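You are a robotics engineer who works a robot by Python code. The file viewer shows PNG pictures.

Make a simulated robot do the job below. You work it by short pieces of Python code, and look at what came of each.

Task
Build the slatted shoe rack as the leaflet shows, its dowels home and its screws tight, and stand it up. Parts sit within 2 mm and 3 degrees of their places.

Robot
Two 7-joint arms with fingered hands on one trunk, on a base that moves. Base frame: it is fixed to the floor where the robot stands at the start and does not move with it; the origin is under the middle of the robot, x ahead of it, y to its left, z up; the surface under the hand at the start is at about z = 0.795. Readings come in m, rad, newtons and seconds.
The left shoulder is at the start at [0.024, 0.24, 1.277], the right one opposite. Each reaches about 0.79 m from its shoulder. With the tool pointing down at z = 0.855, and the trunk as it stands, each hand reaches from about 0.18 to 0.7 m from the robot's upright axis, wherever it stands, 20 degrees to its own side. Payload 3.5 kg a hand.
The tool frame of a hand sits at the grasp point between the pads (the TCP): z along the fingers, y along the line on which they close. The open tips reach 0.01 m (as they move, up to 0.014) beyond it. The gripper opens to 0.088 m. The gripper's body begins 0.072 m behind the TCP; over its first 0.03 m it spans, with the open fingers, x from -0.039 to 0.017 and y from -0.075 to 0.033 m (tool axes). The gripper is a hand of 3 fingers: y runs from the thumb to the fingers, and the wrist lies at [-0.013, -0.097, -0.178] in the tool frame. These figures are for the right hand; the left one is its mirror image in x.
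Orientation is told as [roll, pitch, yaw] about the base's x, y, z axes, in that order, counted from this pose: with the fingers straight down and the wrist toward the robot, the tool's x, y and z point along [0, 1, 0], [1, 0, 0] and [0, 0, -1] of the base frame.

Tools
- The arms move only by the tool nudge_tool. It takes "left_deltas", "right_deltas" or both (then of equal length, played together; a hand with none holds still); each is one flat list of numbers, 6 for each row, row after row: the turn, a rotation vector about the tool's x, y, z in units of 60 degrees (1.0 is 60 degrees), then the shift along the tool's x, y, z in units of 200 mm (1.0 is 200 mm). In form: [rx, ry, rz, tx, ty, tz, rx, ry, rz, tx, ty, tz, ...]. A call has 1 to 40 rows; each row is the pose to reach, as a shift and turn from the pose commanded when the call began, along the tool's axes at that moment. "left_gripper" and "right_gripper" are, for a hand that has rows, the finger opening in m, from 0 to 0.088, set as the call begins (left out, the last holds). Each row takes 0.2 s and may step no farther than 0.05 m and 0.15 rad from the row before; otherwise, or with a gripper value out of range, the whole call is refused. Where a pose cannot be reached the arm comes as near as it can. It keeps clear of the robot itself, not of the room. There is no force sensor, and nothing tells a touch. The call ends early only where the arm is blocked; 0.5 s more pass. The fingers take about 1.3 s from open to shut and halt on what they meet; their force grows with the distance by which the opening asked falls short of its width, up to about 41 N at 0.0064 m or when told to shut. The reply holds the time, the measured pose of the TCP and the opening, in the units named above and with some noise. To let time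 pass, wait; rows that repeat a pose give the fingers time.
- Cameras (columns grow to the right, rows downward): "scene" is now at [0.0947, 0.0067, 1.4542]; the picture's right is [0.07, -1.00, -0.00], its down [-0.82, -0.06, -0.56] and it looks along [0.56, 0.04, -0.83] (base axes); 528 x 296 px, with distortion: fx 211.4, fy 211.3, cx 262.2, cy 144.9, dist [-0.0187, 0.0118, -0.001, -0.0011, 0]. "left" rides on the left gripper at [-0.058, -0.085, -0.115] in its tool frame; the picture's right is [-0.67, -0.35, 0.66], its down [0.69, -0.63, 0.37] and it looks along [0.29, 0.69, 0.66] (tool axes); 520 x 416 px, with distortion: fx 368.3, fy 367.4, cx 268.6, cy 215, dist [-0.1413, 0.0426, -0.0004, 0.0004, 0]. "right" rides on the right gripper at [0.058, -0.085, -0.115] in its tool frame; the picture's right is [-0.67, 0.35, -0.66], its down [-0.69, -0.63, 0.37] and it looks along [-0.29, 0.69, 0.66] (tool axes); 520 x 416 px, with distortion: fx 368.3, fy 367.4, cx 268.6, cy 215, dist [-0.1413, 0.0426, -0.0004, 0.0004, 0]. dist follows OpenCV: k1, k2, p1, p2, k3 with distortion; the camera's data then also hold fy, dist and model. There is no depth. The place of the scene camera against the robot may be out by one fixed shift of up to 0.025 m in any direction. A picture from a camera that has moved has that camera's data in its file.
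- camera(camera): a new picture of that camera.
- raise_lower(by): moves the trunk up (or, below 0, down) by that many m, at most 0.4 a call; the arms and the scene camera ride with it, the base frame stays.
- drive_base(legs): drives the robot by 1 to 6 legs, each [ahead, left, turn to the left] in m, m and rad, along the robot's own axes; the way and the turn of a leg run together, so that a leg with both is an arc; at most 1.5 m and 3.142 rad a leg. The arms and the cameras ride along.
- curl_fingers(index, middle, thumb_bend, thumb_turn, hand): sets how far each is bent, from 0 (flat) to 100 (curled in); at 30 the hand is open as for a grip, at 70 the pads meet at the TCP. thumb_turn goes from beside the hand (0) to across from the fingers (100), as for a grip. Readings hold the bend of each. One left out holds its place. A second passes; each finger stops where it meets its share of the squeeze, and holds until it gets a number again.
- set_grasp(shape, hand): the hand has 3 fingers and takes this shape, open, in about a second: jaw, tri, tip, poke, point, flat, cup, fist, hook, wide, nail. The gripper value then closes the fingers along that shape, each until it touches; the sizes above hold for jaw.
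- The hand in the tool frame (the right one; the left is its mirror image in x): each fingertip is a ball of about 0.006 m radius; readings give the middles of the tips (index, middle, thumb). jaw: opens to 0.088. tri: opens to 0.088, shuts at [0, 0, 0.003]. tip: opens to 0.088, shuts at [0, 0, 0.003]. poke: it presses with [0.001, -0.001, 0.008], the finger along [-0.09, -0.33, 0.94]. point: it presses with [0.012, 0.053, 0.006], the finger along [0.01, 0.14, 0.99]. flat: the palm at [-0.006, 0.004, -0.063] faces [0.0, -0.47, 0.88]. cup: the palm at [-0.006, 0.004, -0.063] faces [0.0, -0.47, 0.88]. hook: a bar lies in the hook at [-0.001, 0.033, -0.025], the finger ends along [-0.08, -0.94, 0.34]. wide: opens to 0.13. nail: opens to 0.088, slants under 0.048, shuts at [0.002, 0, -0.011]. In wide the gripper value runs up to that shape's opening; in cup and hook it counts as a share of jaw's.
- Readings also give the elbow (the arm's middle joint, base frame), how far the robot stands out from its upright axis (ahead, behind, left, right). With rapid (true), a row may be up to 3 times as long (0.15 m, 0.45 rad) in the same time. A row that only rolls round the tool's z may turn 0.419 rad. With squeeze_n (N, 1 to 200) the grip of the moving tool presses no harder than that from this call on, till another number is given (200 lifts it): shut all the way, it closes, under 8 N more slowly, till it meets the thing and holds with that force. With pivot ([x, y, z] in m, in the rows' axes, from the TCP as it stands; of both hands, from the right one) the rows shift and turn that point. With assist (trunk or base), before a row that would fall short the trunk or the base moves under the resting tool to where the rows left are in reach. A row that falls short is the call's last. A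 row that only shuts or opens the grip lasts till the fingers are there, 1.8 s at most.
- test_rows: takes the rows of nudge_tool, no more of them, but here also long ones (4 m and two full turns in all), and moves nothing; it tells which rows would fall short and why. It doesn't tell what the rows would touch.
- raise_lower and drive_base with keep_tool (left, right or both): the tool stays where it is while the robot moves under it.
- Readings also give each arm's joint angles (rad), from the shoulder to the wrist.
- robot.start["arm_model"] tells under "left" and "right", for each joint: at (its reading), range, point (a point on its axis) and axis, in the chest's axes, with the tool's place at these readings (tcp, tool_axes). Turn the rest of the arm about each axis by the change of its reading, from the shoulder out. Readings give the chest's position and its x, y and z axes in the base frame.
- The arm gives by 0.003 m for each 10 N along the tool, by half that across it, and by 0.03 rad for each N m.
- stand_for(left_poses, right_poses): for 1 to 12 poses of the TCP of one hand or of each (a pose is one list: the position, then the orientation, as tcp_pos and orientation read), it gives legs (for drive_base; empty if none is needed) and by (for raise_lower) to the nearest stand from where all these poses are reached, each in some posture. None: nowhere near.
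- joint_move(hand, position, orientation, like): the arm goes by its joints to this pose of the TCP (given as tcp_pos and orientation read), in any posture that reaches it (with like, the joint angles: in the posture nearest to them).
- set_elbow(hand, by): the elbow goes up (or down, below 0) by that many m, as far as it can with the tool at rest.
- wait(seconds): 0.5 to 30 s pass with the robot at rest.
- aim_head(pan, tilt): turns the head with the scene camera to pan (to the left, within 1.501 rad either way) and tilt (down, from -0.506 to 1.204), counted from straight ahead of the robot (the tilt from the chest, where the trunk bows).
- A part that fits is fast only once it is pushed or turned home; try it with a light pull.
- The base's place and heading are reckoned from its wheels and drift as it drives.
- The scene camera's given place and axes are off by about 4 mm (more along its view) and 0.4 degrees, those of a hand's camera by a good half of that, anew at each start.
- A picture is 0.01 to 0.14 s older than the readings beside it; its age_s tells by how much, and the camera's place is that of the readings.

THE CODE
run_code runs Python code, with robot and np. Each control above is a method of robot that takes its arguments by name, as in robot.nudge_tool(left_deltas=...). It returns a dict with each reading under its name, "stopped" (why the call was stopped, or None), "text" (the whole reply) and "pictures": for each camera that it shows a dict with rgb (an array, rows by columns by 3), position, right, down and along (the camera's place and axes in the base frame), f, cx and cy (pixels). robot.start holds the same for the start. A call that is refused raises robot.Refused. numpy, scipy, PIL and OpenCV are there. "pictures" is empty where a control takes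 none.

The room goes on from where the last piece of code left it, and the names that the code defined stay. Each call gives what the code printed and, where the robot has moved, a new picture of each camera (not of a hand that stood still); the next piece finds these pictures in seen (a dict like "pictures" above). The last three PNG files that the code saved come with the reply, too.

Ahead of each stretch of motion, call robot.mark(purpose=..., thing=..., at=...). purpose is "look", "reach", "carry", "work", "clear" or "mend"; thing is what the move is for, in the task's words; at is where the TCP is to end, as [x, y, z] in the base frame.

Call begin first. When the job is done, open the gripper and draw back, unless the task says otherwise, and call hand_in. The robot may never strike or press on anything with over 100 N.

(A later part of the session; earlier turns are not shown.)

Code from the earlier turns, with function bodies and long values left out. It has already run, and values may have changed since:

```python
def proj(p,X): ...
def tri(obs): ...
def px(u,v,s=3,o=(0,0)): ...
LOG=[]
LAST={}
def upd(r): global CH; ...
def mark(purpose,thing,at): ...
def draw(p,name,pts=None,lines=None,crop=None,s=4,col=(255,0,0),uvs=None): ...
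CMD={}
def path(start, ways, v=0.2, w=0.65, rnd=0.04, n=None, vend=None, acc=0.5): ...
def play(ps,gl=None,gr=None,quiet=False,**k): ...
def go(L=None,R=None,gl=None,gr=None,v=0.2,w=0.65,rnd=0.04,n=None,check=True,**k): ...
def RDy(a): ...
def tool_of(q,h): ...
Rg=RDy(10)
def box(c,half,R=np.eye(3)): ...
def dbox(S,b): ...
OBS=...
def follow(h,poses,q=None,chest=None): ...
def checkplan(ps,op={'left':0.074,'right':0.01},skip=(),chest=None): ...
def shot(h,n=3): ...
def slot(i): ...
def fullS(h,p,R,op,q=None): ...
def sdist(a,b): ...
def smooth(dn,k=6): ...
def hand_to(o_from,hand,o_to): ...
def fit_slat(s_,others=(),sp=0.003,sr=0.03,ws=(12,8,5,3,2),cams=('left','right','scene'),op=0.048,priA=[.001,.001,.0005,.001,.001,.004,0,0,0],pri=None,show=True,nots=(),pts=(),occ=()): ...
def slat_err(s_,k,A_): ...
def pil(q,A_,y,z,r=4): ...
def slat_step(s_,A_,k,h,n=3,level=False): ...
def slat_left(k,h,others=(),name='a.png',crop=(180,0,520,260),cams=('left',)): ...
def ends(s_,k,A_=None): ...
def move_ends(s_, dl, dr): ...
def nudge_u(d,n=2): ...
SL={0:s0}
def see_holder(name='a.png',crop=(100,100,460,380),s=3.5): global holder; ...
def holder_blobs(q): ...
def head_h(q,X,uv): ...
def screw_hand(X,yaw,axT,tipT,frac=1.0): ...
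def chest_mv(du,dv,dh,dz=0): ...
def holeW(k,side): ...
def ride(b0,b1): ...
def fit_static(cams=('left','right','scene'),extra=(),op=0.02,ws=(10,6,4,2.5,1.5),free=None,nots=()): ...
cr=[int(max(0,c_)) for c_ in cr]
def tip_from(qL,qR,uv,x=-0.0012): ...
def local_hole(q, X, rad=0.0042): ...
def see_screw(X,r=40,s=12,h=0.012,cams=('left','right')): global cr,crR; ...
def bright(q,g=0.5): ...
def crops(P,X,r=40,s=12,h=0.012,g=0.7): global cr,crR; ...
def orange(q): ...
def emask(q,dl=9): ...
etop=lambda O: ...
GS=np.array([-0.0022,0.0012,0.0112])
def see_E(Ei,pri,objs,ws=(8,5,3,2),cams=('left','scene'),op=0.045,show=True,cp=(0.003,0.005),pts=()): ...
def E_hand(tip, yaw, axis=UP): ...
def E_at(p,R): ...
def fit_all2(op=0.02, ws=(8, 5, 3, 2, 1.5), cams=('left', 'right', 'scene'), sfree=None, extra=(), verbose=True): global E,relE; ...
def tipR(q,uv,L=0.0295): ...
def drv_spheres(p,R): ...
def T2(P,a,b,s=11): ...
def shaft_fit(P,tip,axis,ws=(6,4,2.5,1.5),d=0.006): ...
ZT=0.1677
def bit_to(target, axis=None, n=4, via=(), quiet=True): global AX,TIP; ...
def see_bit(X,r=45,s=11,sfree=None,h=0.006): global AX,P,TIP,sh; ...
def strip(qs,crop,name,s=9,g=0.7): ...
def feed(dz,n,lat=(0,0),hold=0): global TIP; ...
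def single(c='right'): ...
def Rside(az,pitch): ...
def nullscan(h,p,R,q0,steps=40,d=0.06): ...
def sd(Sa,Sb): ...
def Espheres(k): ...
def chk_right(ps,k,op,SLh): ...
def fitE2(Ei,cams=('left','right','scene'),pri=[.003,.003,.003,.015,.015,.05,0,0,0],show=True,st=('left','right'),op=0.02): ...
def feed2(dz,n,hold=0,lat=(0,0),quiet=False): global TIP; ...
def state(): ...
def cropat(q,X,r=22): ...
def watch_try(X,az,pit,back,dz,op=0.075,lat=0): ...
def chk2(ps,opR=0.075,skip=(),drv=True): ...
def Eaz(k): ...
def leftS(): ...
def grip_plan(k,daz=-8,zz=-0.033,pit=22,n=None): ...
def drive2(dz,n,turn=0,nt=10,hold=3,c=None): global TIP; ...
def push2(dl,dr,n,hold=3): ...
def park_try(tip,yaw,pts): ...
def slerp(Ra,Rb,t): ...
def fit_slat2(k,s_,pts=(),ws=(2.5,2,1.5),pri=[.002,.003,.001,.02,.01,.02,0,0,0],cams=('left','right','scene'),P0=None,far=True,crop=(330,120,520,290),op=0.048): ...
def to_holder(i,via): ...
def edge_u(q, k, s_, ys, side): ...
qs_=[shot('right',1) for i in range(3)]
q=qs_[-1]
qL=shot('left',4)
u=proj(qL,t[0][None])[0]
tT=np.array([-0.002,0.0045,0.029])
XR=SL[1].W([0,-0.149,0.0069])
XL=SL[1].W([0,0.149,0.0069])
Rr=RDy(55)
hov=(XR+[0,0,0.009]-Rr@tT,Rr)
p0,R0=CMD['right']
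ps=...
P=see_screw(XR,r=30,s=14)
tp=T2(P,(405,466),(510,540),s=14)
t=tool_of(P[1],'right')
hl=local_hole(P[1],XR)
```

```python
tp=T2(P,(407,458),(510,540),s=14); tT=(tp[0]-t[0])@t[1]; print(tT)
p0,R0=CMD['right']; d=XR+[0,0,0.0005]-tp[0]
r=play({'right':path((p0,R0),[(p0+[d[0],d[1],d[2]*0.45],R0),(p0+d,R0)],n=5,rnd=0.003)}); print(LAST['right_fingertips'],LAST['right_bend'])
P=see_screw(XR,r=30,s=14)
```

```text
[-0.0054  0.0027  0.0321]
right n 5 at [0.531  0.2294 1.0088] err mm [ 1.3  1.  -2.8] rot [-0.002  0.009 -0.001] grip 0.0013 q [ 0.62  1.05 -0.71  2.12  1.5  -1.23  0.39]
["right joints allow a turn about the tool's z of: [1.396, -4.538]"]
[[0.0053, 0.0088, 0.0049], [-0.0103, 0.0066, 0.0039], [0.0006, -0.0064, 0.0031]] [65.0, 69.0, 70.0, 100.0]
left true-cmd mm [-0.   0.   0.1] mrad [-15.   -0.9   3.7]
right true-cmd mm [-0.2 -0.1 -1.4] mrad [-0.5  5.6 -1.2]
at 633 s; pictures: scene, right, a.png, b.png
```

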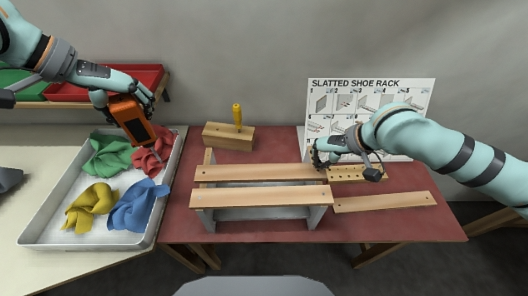

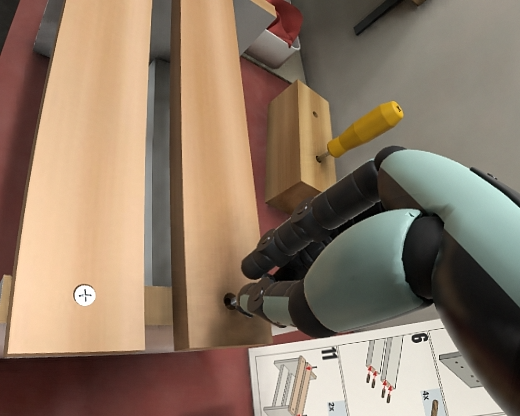

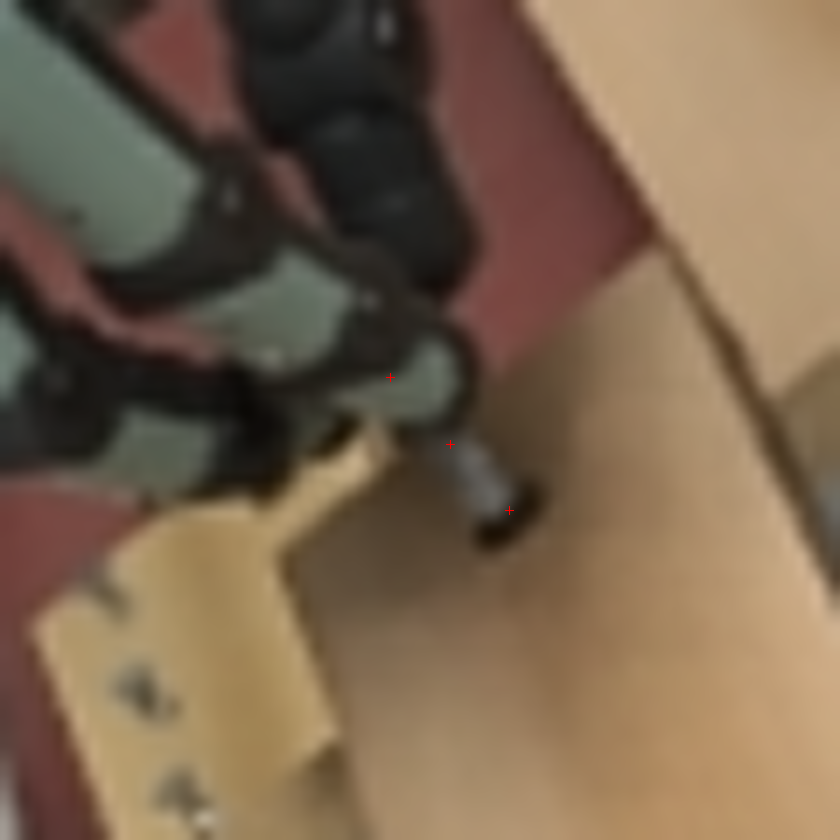

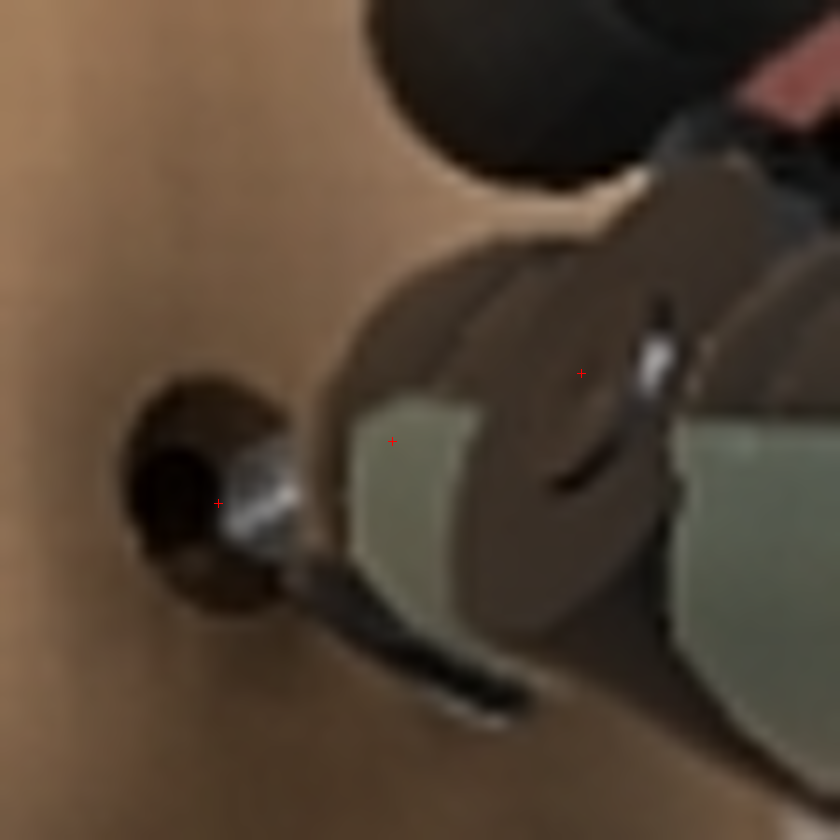

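```python
p0,R0=CMD['right']
r=play({'right':path((p0,R0),[(p0+[0,0.0005,-0.005],R0),(p0+[0,-0.0017,-0.0125],R0)],n=6,rnd=0.002)}); print(LAST['right_fingertips'],LAST['right_bend'])
P=see_screw(XR,r=30,s=14); print(edge_u(P[0],1,SL[1],[-0.125,-0.1,-0.05,0.05,0.125,0.162],-1),edge_u(P[0],0,SL[1],[-0.125,-0.1,-0.05,0.05,0.125,0.162],1))
```

```text
right n 6 at [0.5305 0.2282 0.9965] err mm [ 0.9  1.6 -1.2] rot [-0.002  0.009 -0.001] grip 0.0012 q [ 0.59  1.04 -0.72  2.11  1.47 -1.21  0.37]
["right joints allow a turn about the tool's z of: [1.396, -4.538]"]
[[0.0049, 0.0076, 0.0052], [-0.0103, 0.0066, 0.0039], [0.0006, -0.0064, 0.0031]] [65.0, 69.0, 70.0, 100.0]
left true-cmd mm [ 0.1  0.  -0. ] mrad [-15.1  -0.8   3.7]
right true-cmd mm [-1.8 -1.9  2. ] mrad [ 9.1 -2.3  0.1]
[0.5, 0.54, 0.79, 1.19, 1.44, 1.55] [0.51, 0.51, 0.34, 0.4, 0.4, 0.45]
at 635 s; pictures: scene, right, a.png, b.png
```

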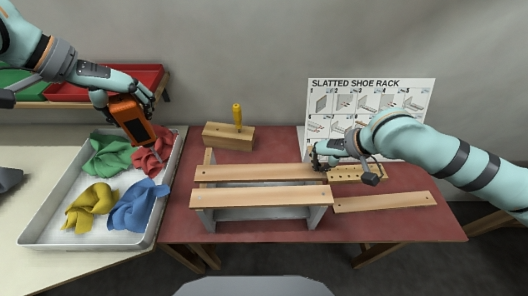

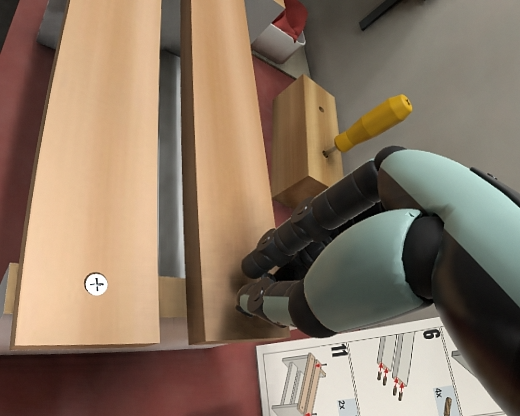

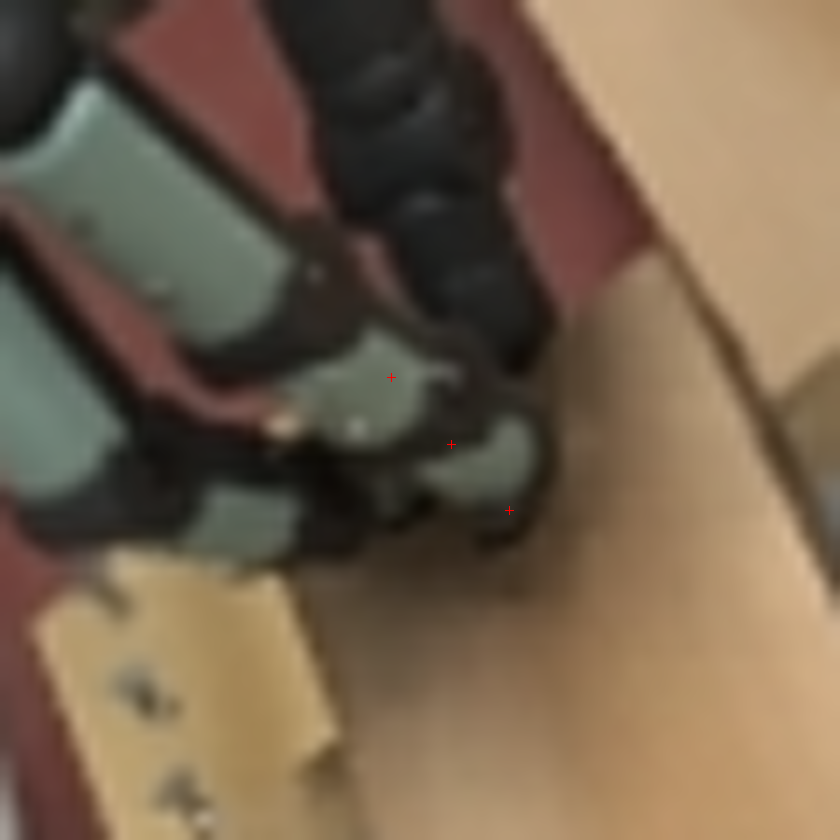

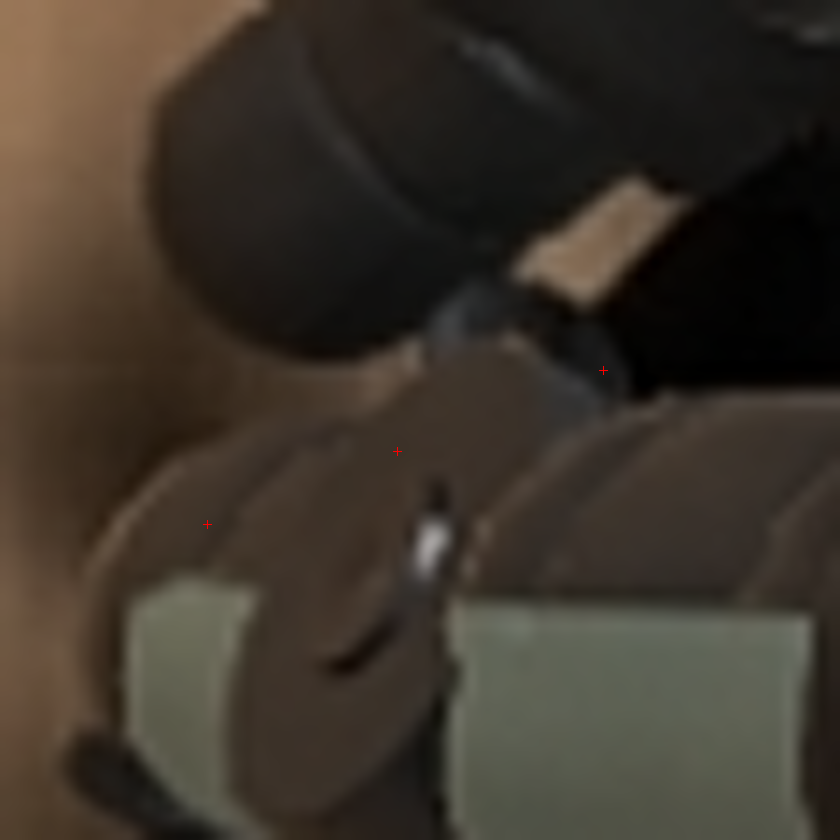

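```python
mark('clear','screw',CMD['right'][0]+[0,0,0.03])
r=upd(robot.curl_fingers(index=57,middle=68,thumb_bend=60,hand='right')); print(LAST['right_fingertips'],LAST['right_bend'])
q=shot('right',3); draw(bright(q,0.6),'a.png',crop=(215,245,305,335),s=10)
```

```text
[[0.0049, 0.014, 0.0053], [-0.0101, 0.0078, 0.0041], [0.0005, -0.0127, 0.0015]] [61.0, 67.0, 64.0, 100.0]
at 636 s; pictures: scene, right, a.png
```

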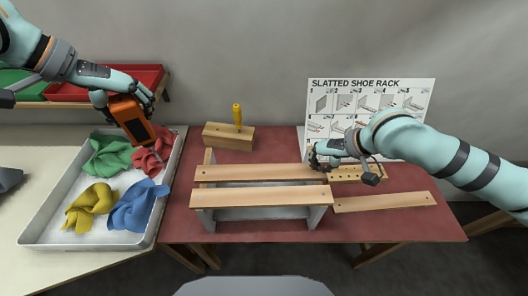

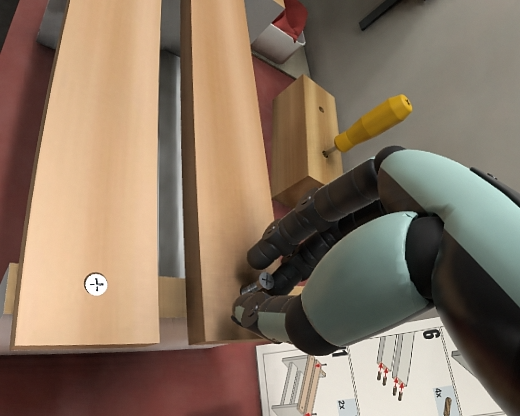

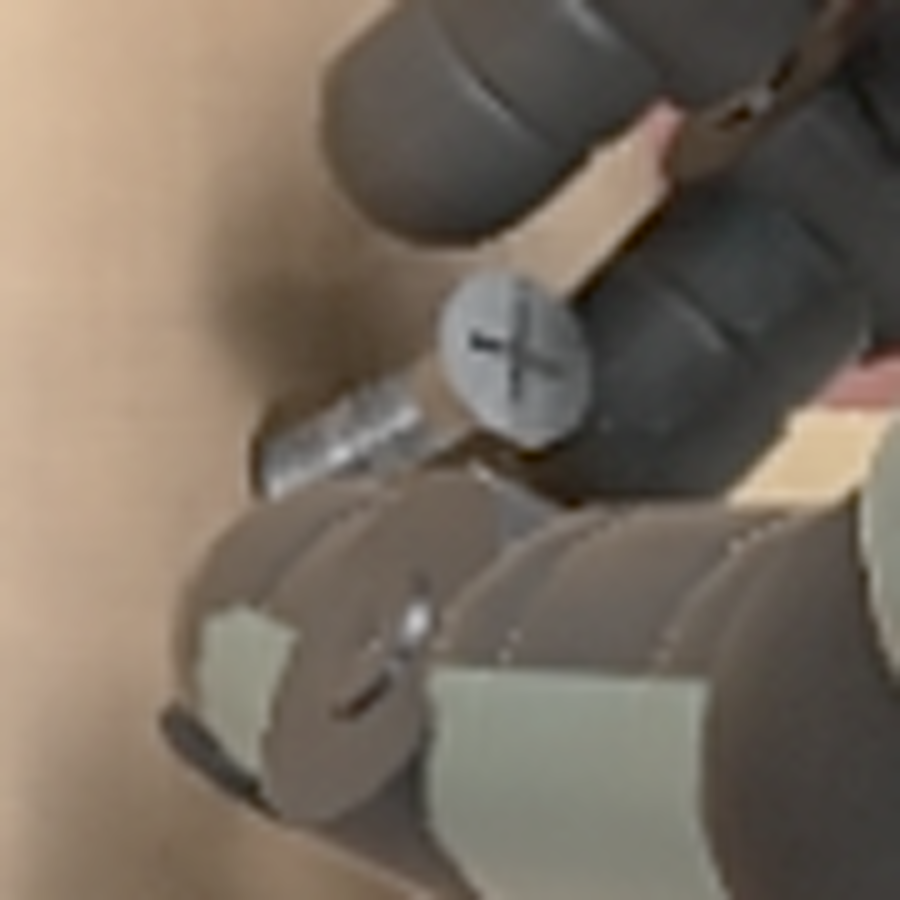

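```python
OBS['scr2']=box(XR+[0,0,0.009],[0.005,0.005,0.009])
p0,R0=CMD['right']; Gs=slot(11)+GS
ps={'right':[(p0,R0)]*2+path(CMD['right'],[(p0+[-0.001,-0.001,0.04],R0),(np.array([0.60,0.10,1.02]),slerp(R0,Rg,0.6)),(Gs+[-0.01,0.01,0.085],Rg),(Gs+[0,0,0.02],Rg)],v=0.2,rnd=0.02)}
checkplan(ps,op={'left':0.04,'right':0.022})
mark('reach','screw',Gs)
r=play(ps,gr=0.022,squeeze_n=4)
q=see_holder(name='c.png')
o,P=fit_static(cams=('left',)); print(edge_u(P[0],1,SL[1],[-0.125,-0.1,-0.05,0.05,0.125,0.162],-1),edge_u(P[0],0,SL[1],[-0.125,-0.1,-0.05,0.05,0.125,0.162],1))
crops(P,XR,r=25,s=14)
```

```text
right ik err 0.0001 max dq [0.04 0.06 0.03 0.11 0.09 0.08 0.08] end [ 0.42  0.94 -0.63  1.38  1.12 -0.79  0.4 ] [(-3, 'sc'), (-3, 'sc'), (1, 'sc'), (20, 'sc'), (30, 'sc'), (46, 'sc'), (66, 's1'), (97, 's1'), (105, 'tr'), (104, 'tr'), (97, 'ho'), (66, 'ho'), (34, 'ho'), (13, 'ho'), (7, 'ho')]
every row is in reach
right n 15 at [0.6407 0.0174 0.849 ] err mm [ 1.2  2.4 -3.7] rot [-0.     0.008 -0.003] grip 0.0206 q [ 0.42  0.92 -0.61  1.37  1.12 -0.81  0.41]
["right joints allow a turn about the tool's z of: [2.443, -1.222]"]
holder moved [-0.1  0.1  0. ]
right true-cmd mm [-1.7  0.  -5. ] mrad [ 0.3 21.6 -3.3]
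left true-cmd mm [-0.2 -0.3  0.1] mrad [-14.6  -1.2   3.6]
[0.46, 0.52, 0.73, 1.18, 1.45, 1.57] [0.48, 0.41, 0.43, 0.39, 0.36, 0.42]
at 640 s; pictures: scene, right, c.png, a.png
```

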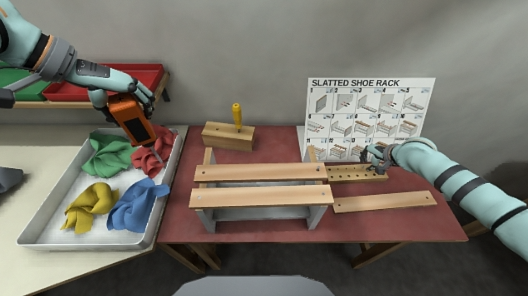

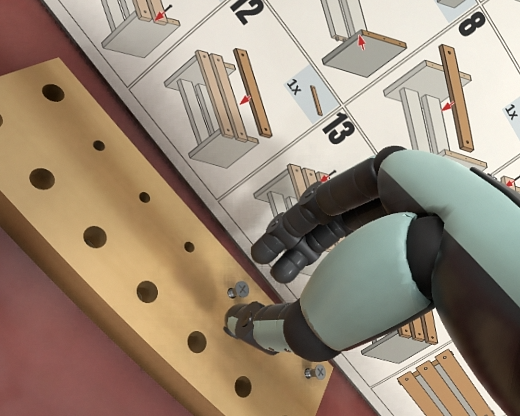

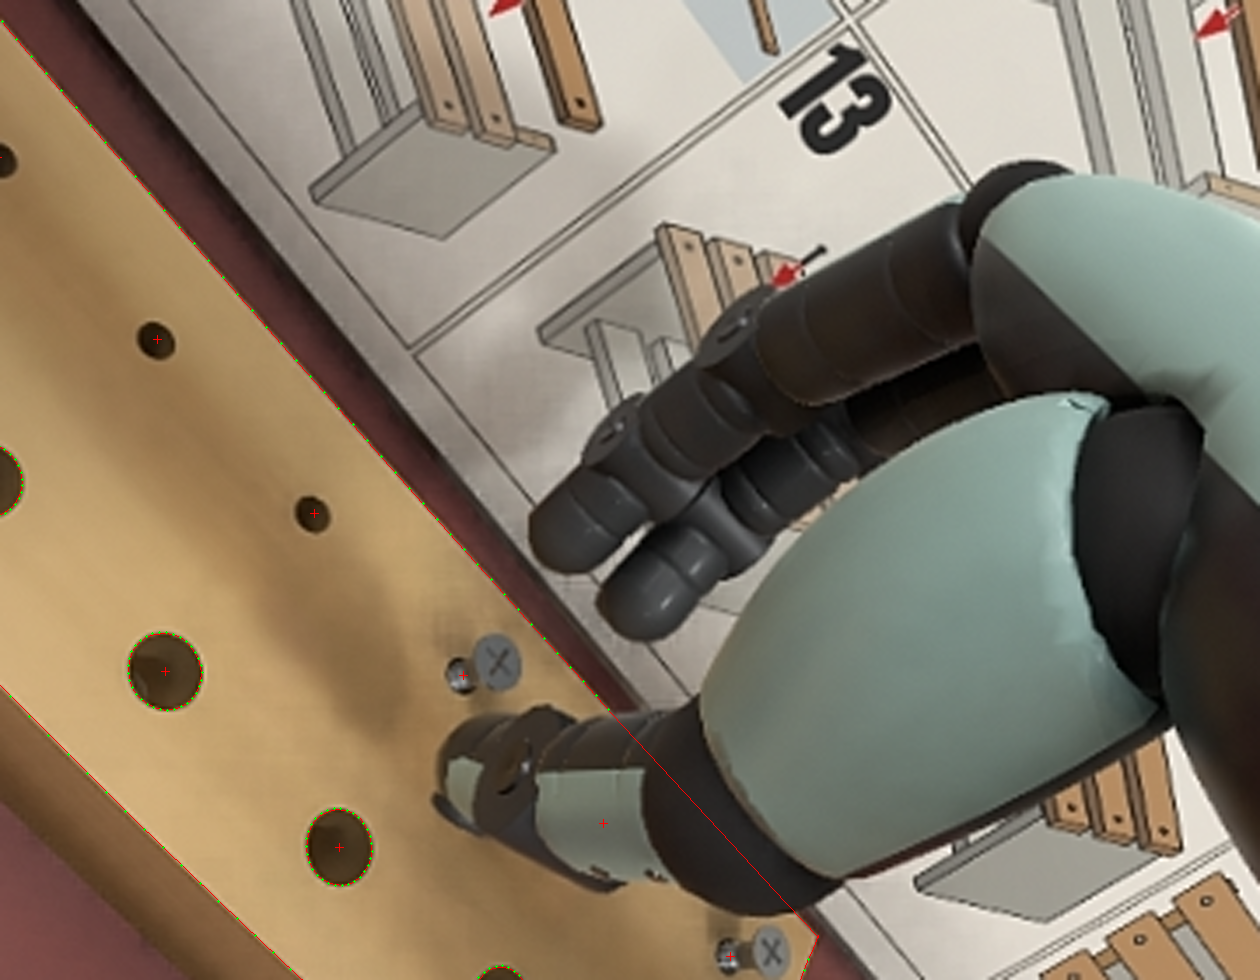

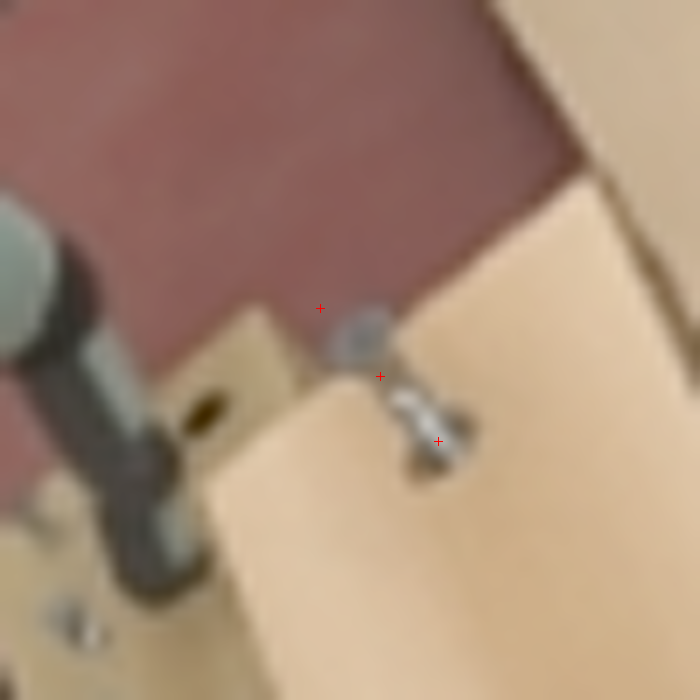

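```python
GS2=np.array([-0.0012,0.0014,0.0108]); Gs=slot(11)+GS2
r=go(R=[(Gs+[0,0,0.007],Rg),(Gs,Rg)],v=0.06,rnd=0.004,gr=0.016)
q=see_holder(crop=(180,180,380,360),s=6); print(((CMD['right'][0]-slot(11)-GS2)*1e3).round(1),LAST['right_fingertips'])
```

```text
right n 4 at [0.6443 0.0192 0.835 ] err mm [3.9 3.9 2.7] rot [-0.002  0.008 -0.003] grip 0.017 q [ 0.43  0.89 -0.62  1.31  1.1  -0.77  0.37]
["right joints allow a turn about the tool's z of: [2.269, -1.047]"]
holder moved [-0.  -0.2  0. ]
right true-cmd mm [0.9 0.9 1.1] mrad [-0.8 21.4 -4.1]
[0.9 1.1 1.1] [[0.0051, 0.0142, 0.0035], [-0.0091, 0.014, 0.0037], [-0.0007, -0.0154, 0.002]]
at 641 s; pictures: scene, right, a.png
```

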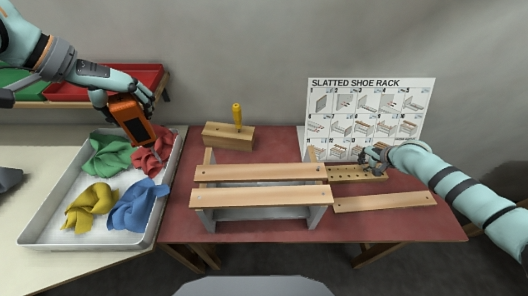

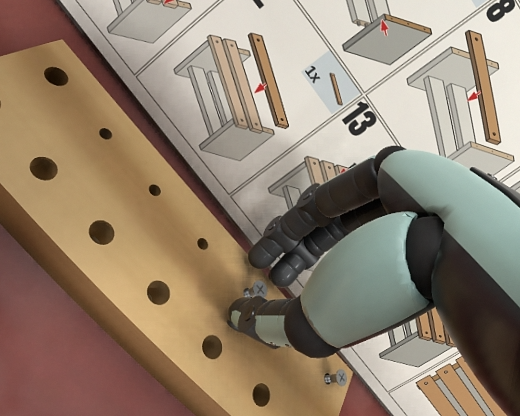

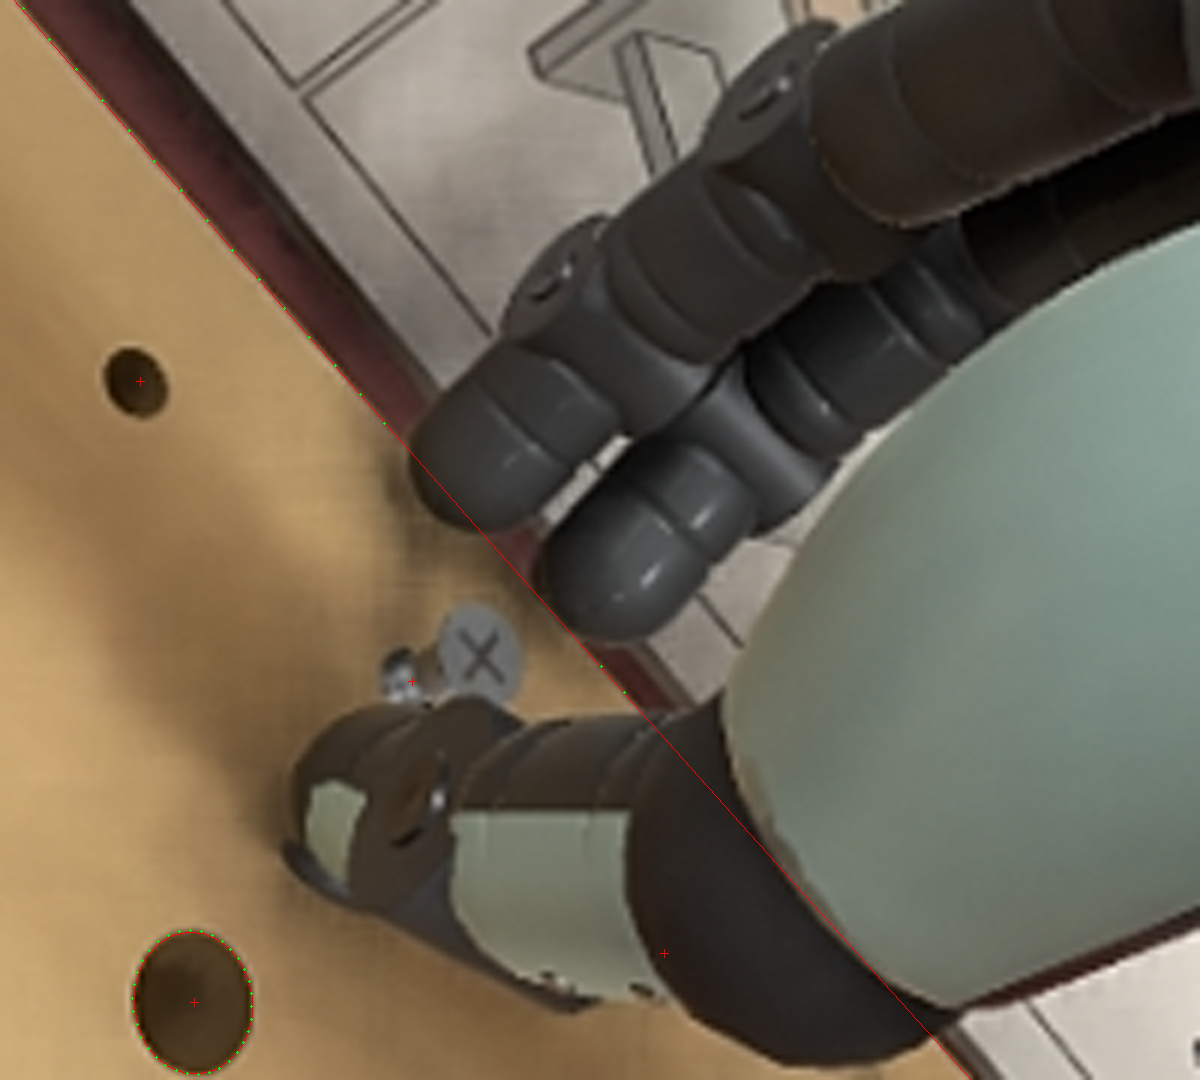

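```python
p0,R0=CMD['right']
r=play({'right':[(p0+[-0.0004,-0.0003,-0.0012],R0)]},quiet=True)
r=play({'right':[CMD['right']]},gr=0.0012,squeeze_n=4,quiet=True); print(LAST['right_fingertips'],LAST['right_bend'])
r=upd(robot.curl_fingers(index=70,middle=70,thumb_bend=70,hand='right')); print(LAST['right_fingertips'],LAST['right_bend'])
mark('carry','screw to the middle slat, left hole',XL+[0,0,0.015])
p0,R0=CMD['right']
r=play({'right':path((p0,R0),[(p0+[0,0,0.036],R0)],n=6)}); print(LAST['right_fingertips'],LAST['right_bend'])
qs_=[shot('right',1) for i in range(3)]; strip(qs_,(190,245,290,335),'a.png',s=5,g=0.8)
```

```text
["right joints allow a turn about the tool's z of: [2.269, -1.047]"]
["right joints allow a turn about the tool's z of: [2.269, -1.047]"]
[[0.0048, 0.0071, 0.0041], [-0.0085, 0.0072, 0.0028], [0.0004, -0.0093, 0.003]] [67.0, 69.0, 68.0, 100.0]
[[0.0049, 0.0074, 0.0045], [-0.0095, 0.006, 0.0025], [-0.0019, -0.0089, 0.0031]] [67.0, 70.0, 70.0, 100.0]
right n 6 at [0.6437 0.0178 0.8679] err mm [ 2.8  1.9 -0.3] rot [-0.002  0.008 -0.003] grip 0.0005 q [ 0.43  0.95 -0.6   1.42  1.13 -0.86  0.45]
["right joints allow a turn about the tool's z of: [2.443, -1.222]"]
[[0.0049, 0.0074, 0.0045], [-0.0095, 0.006, 0.0025], [0.0, -0.0069, 0.0031]] [67.0, 70.0, 70.0, 100.0]
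at 646 s; pictures: scene, right, a.png
```

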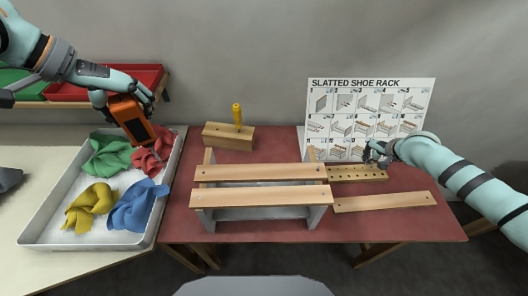

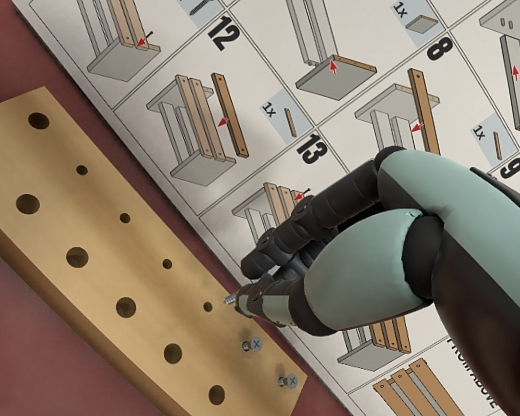

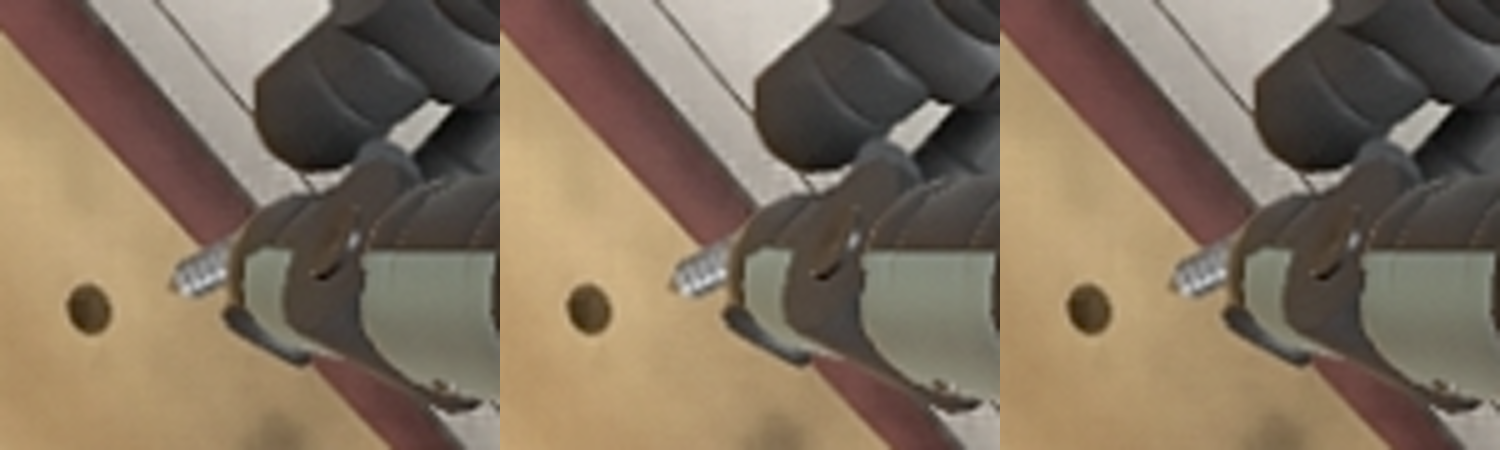

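```python
tT=np.array([-0.003,0.0005,0.0315]); Rr=RDy(42); hov=(XL+[0,0,0.009]-Rr@tT,Rr); p0,R0=CMD['right']
ps={'right':path(CMD['right'],[(np.array([0.625,0.06,1.03]),slerp(R0,Rr,0.2)),(np.array([0.585,0.25,1.06]),slerp(R0,Rr,0.55)),(hov[0]+[0.005,-0.04,0.022],slerp(R0,Rr,0.95)),hov],v=0.2,rnd=0.06)}
checkplan(ps,op={'left':0.04,'right':0.004})
Q,_=follow('right',ps['right']); SD=np.r_[leftS(),drv_spheres(*CMD['left'])]
print([(int(min(dbox(np.array([np.r_[p+R@tT,0.002]]),b).min() for b in OBS.values())*1e3),int(sdist(fullS('right',p,R,0.004,q),SD)*1e3)) for (p,R),q in zip(ps['right'],Q)])
```

```text
right ik err 0.0001 max dq [0.06 0.11 0.06 0.11 0.07 0.08 0.09] end [ 1.08  0.19 -1.08  1.71  1.08 -1.63  1.29] [(30, 'ho'), (53, 'ho'), (89, 'ho'), (103, 'tr'), (104, 'tr'), (104, 'tr'), (103, 'tr'), (85, 's1'), (71, 's1'), (63, 'sc'), (68, 'sc'), (67, 's1'), (64, 's1'), (60, 's1'), (57, 's1'), (54, 's1'), (45, 's1'), (34, 's1'), (30, 's1')]
every row is in reach
[(6, 468), (29, 469), (65, 471), (103, 470), (134, 453), (139, 430), (108, 400), (77, 366), (56, 333), (52, 301), (50, 269), (45, 237), (40, 199), (36, 162), (33, 125), (30, 84), (21, 49), (10, 31), (6, 25)]
at 646 s; pictures: scene
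```

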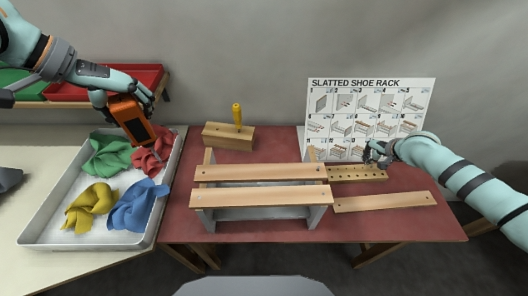

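```python
r=play(ps); print(LAST['right_fingertips'],LAST['right_bend'])
P=see_screw(XL,r=30,s=14)
```

```text
right n 19 at [0.5313 0.5305 1.0215] err mm [5.2 3.3 1.6] rot [-0.004  0.009  0.002] grip 0.0004 q [ 1.11  0.19 -1.09  1.7   1.11 -1.62  1.3 ]
["right joints allow a turn about the tool's z of: [1.047, -2.094]"]
[[0.0049, 0.0074, 0.0045], [-0.0095, 0.006, 0.0025], [0.0, -0.0069, 0.0031]] [67.0, 70.0, 70.0, 100.0]
left true-cmd mm [ 0.   1.2 -0.1] mrad [-15.1  -0.2   3.8]
right true-cmd mm [2.2 1.7 0.8] mrad [-3.9  6.5  1.4]
at 650 s; pictures: scene, right, left, a.png, b.png
```

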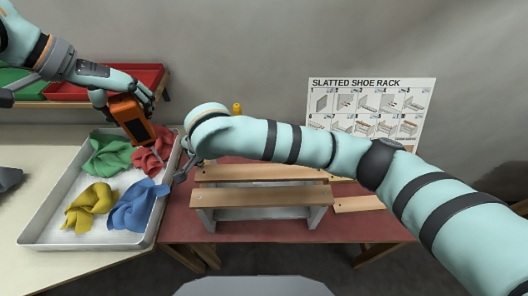

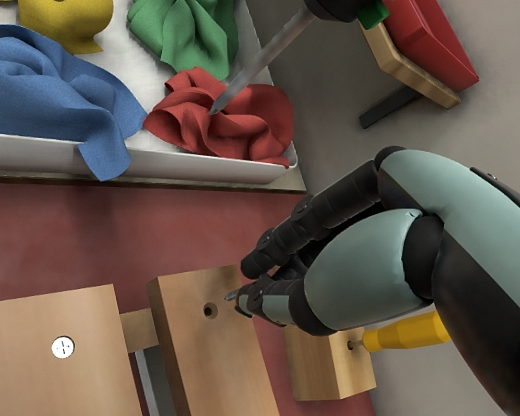

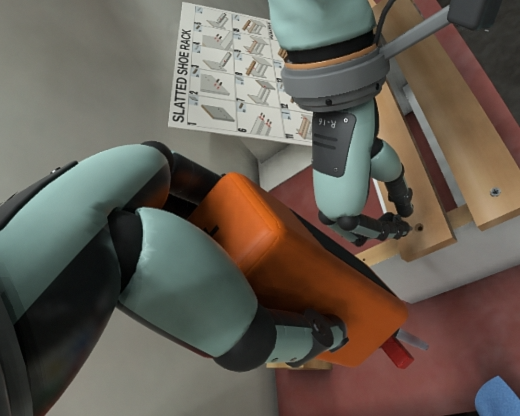

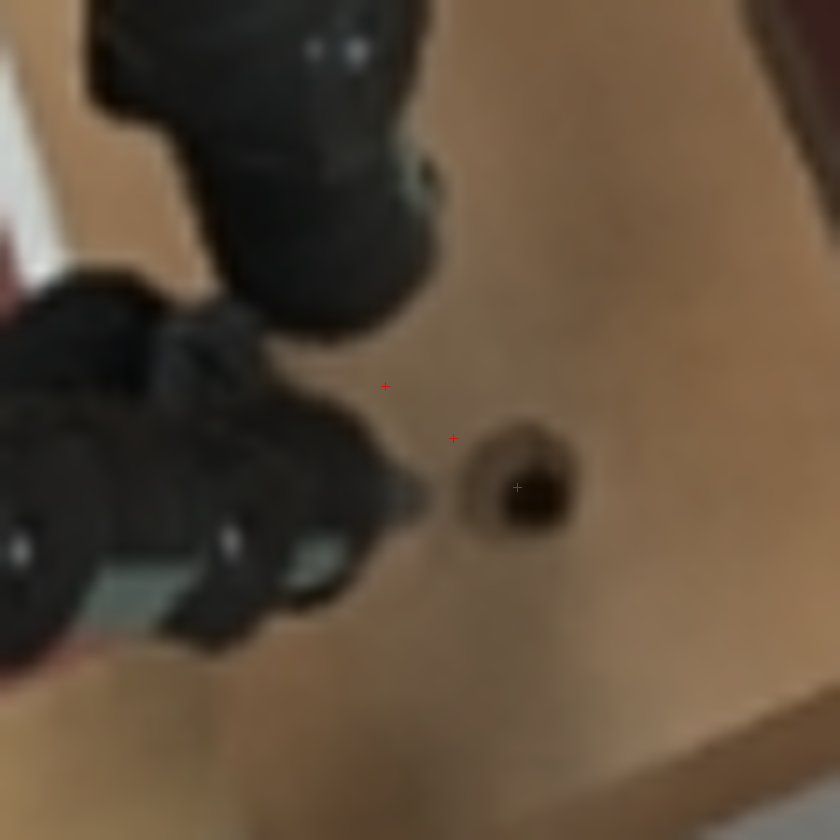

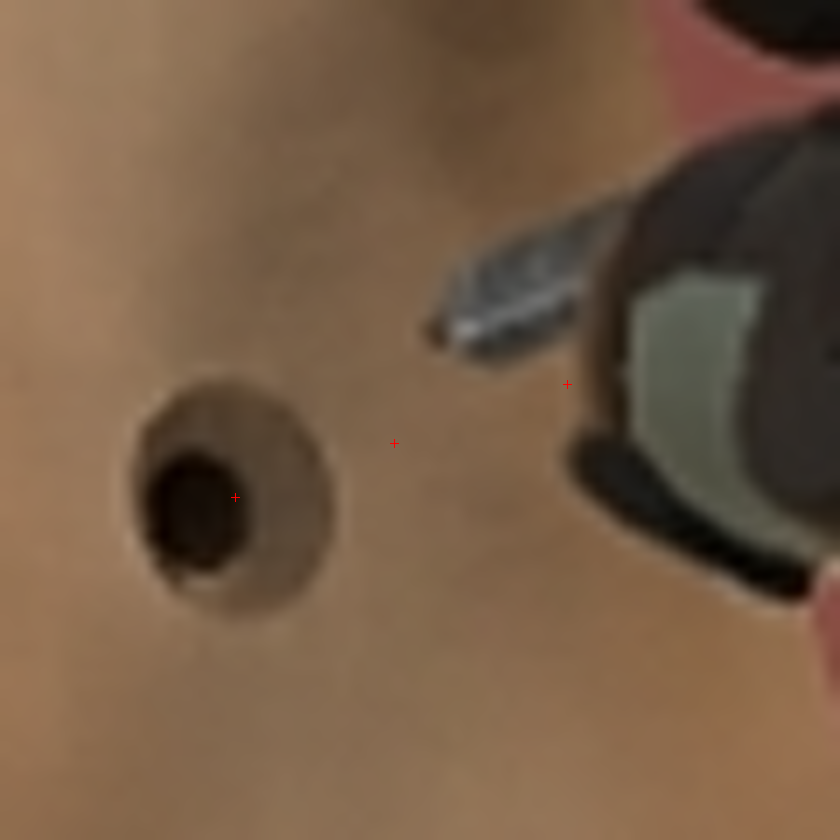

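```python
tp=T2(P,(434,501),(425,337),s=14); t=tool_of(P[1],'right'); print(tp,(tp[0]-t[0])@t[1],tp[0]-XL)
Ps=P
tb=tri([(P[0],np.array([428.,349.])),(P[1],np.array([211.,114.]))]); tl=tool_of(P[0],'left'); print('bit',tb,(tb[0]-tl[0])@tl[1], E_at(*CMD['left']).W([0,0,-ZT]))
draw(bright(P[0],0.8),'a.png',s=2); print(LAST['left_fingertips'],LAST['left_bend'])
for r in LOG[-24::3]: print(round(r['clock']),(np.array(r['left_fingertips'])*1e3).round(1).tolist(),r['left_bend'])
```

```text
(array([0.5309, 0.5287, 0.9892]), [0.0, 0.0]) [-0.002   0.0019  0.0315] [0.0024 0.0033 0.0098]
bit (array([0.5439, 0.6295, 0.998 ]), [0.0008, 0.0008]) [ 0.0052 -0.0064  0.1726] [0.5278 0.6195 1.0035]
[[-0.0053, 0.022, 0.0033], [0.0093, 0.0201, 0.0034], [-0.0054, -0.0273, 0.0025]] [55.0, 57.0, 55.0, 97.0]
606 [[-5.5, 20.6, 4.3], [9.2, 19.8, 3.2], [-6.1, -26.7, 2.4]] [56.0, 57.0, 55.0, 97.0]
610 [[-3.9, 21.3, 3.6], [9.5, 20.2, 2.4], [-5.6, -27.2, 2.8]] [56.0, 57.0, 55.0, 96.0]
614 [[-4.2, 22.0, 3.4], [9.7, 20.0, 2.5], [-6.2, -28.2, 3.2]] [55.0, 57.0, 55.0, 96.0]
620 [[-4.1, 21.4, 3.9], [10.0, 20.4, 3.8], [-6.1, -27.3, 2.5]] [56.0, 57.0, 55.0, 97.0]
624 [[-3.5, 20.8, 4.3], [9.9, 19.9, 3.0], [-6.1, -26.9, 3.1]] [56.0, 57.0, 55.0, 97.0]
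635 [[-4.1, 20.8, 4.9], [8.9, 20.2, 2.9], [-5.0, -28.1, 3.1]] [55.0, 57.0, 55.0, 97.0]
641 [[-4.7, 21.7, 4.0], [10.2, 19.8, 3.4], [-5.6, -28.4, 2.7]] [56.0, 57.0, 55.0, 97.0]
644 [[-5.0, 21.8, 4.2], [8.7, 19.9, 2.9], [-5.3, -26.8, 3.2]] [55.0, 57.0, 55.0, 97.0]
at 650 s; pictures: a.png
```

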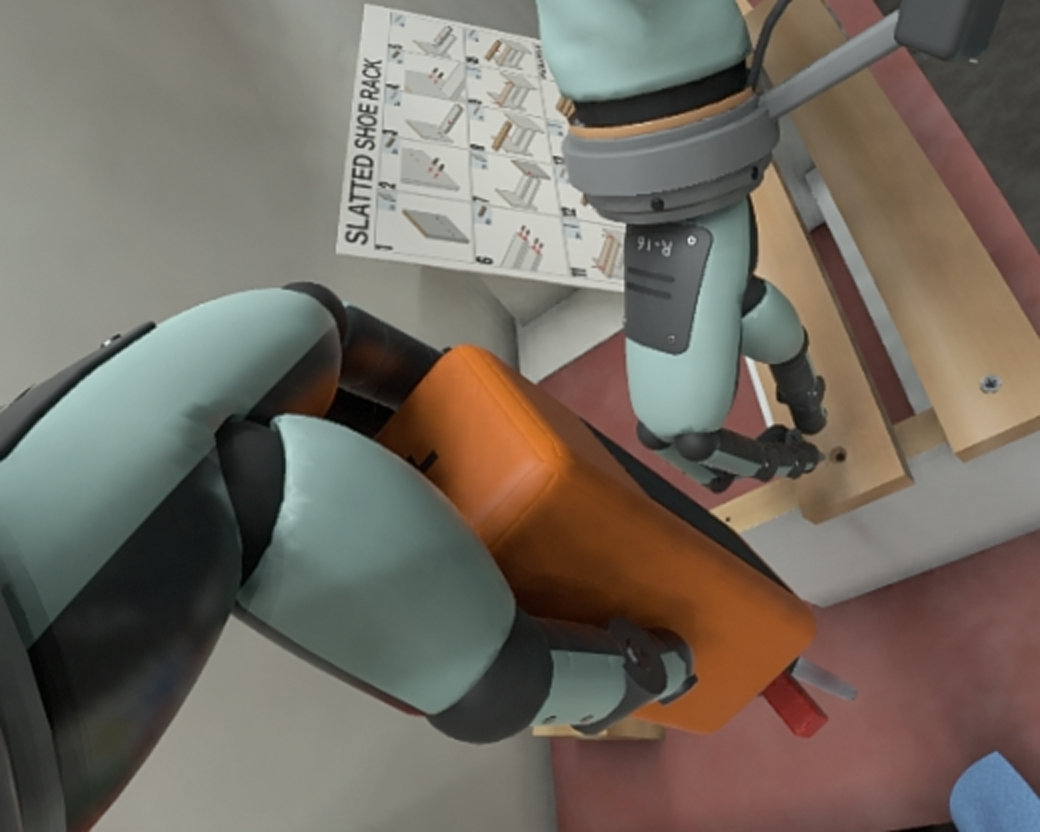

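```python
p0,R0=CMD['right']; d=XL+[0,0,0.0005]-tp[0]
r=play({'right':path((p0,R0),[(p0+[d[0],d[1],d[2]*0.45],R0),(p0+d,R0)],n=4,rnd=0.003)})
P=see_screw(XL,r=30,s=14)
```

```text
right n 4 at [0.5258 0.5275 1.0101] err mm [-0.1  1.9 -1.3] rot [-0.004  0.009  0.002] grip 0.0004 q [ 1.09  0.2  -1.11  1.7   1.08 -1.6   1.3 ]
["right joints allow a turn about the tool's z of: [1.047, -2.094]"]
left true-cmd mm [ 0.1  0.3 -0.3] mrad [-15.2   0.3   4.6]
right true-cmd mm [ 0.1  0.5 -0.5] mrad [-4.6  7.1  2.4]
at 651 s; pictures: scene, right, a.png, b.png
```

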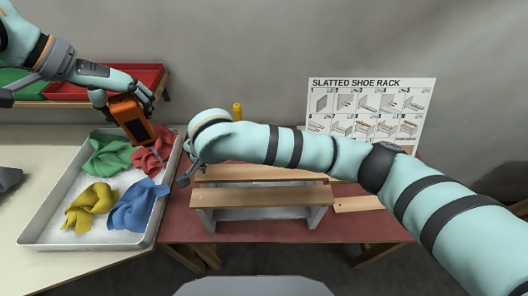

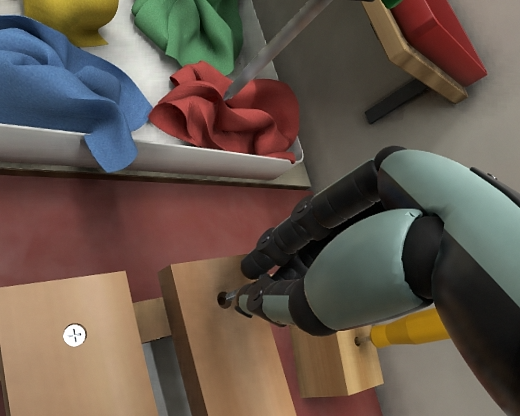

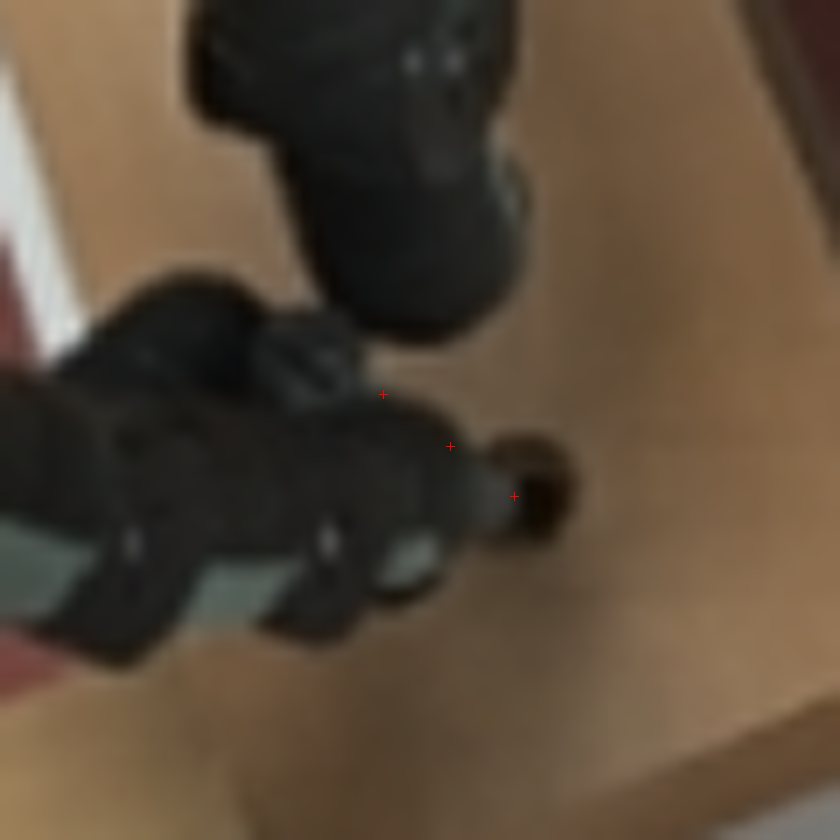

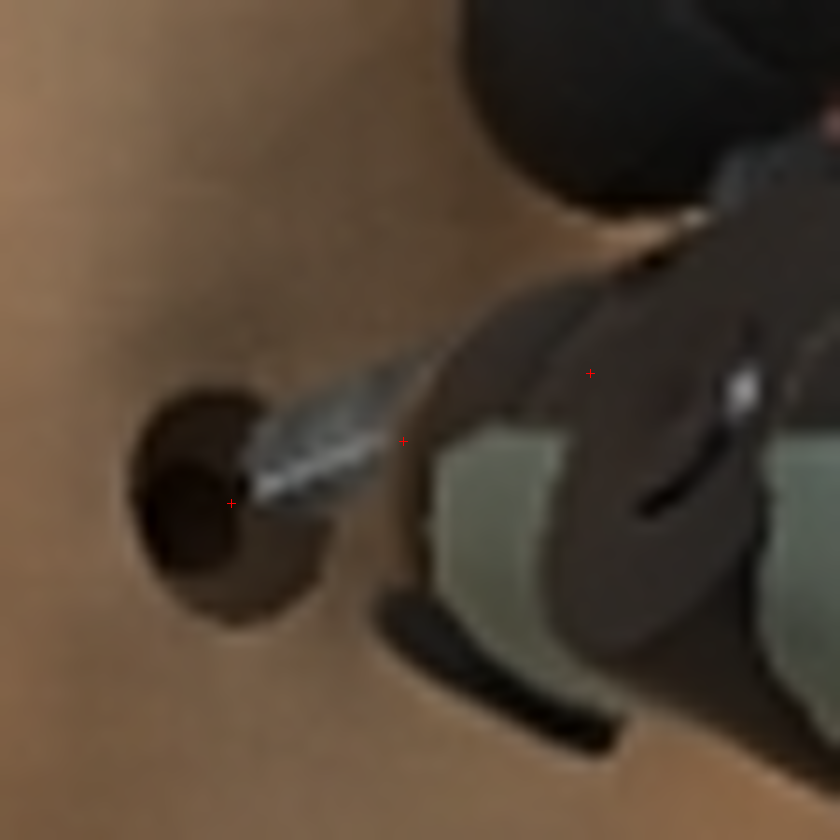

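```python
p0,R0=CMD['right']
r=play({'right':path((p0,R0),[(p0+[-0.0002,-0.0005,-0.005],R0),(p0+[-0.0003,-0.0012,-0.013],R0)],n=5,rnd=0.002)}); print(LAST['right_fingertips'],LAST['right_bend'])
P=see_screw(XL,r=30,s=14)
```

```text
right n 5 at [0.5283 0.5267 0.9966] err mm [ 2.6  1.8 -1.2] rot [-0.004  0.009  0.002] grip 0.0004 q [ 1.06  0.2  -1.12  1.69  1.04 -1.57  1.28]
["right joints allow a turn about the tool's z of: [1.047, -2.094]"]
[[0.0049, 0.0074, 0.0045], [-0.0095, 0.006, 0.0025], [0.0, -0.0069, 0.0031]] [67.0, 70.0, 70.0, 100.0]
left true-cmd mm [ 0.2 -0.   0. ] mrad [-15.4   0.8   4.2]
right true-cmd mm [ 0.4 -0.4 -0.3] mrad [-3.8 -2.3  0.6]
at 653 s; pictures: scene, right, a.png, b.png
```

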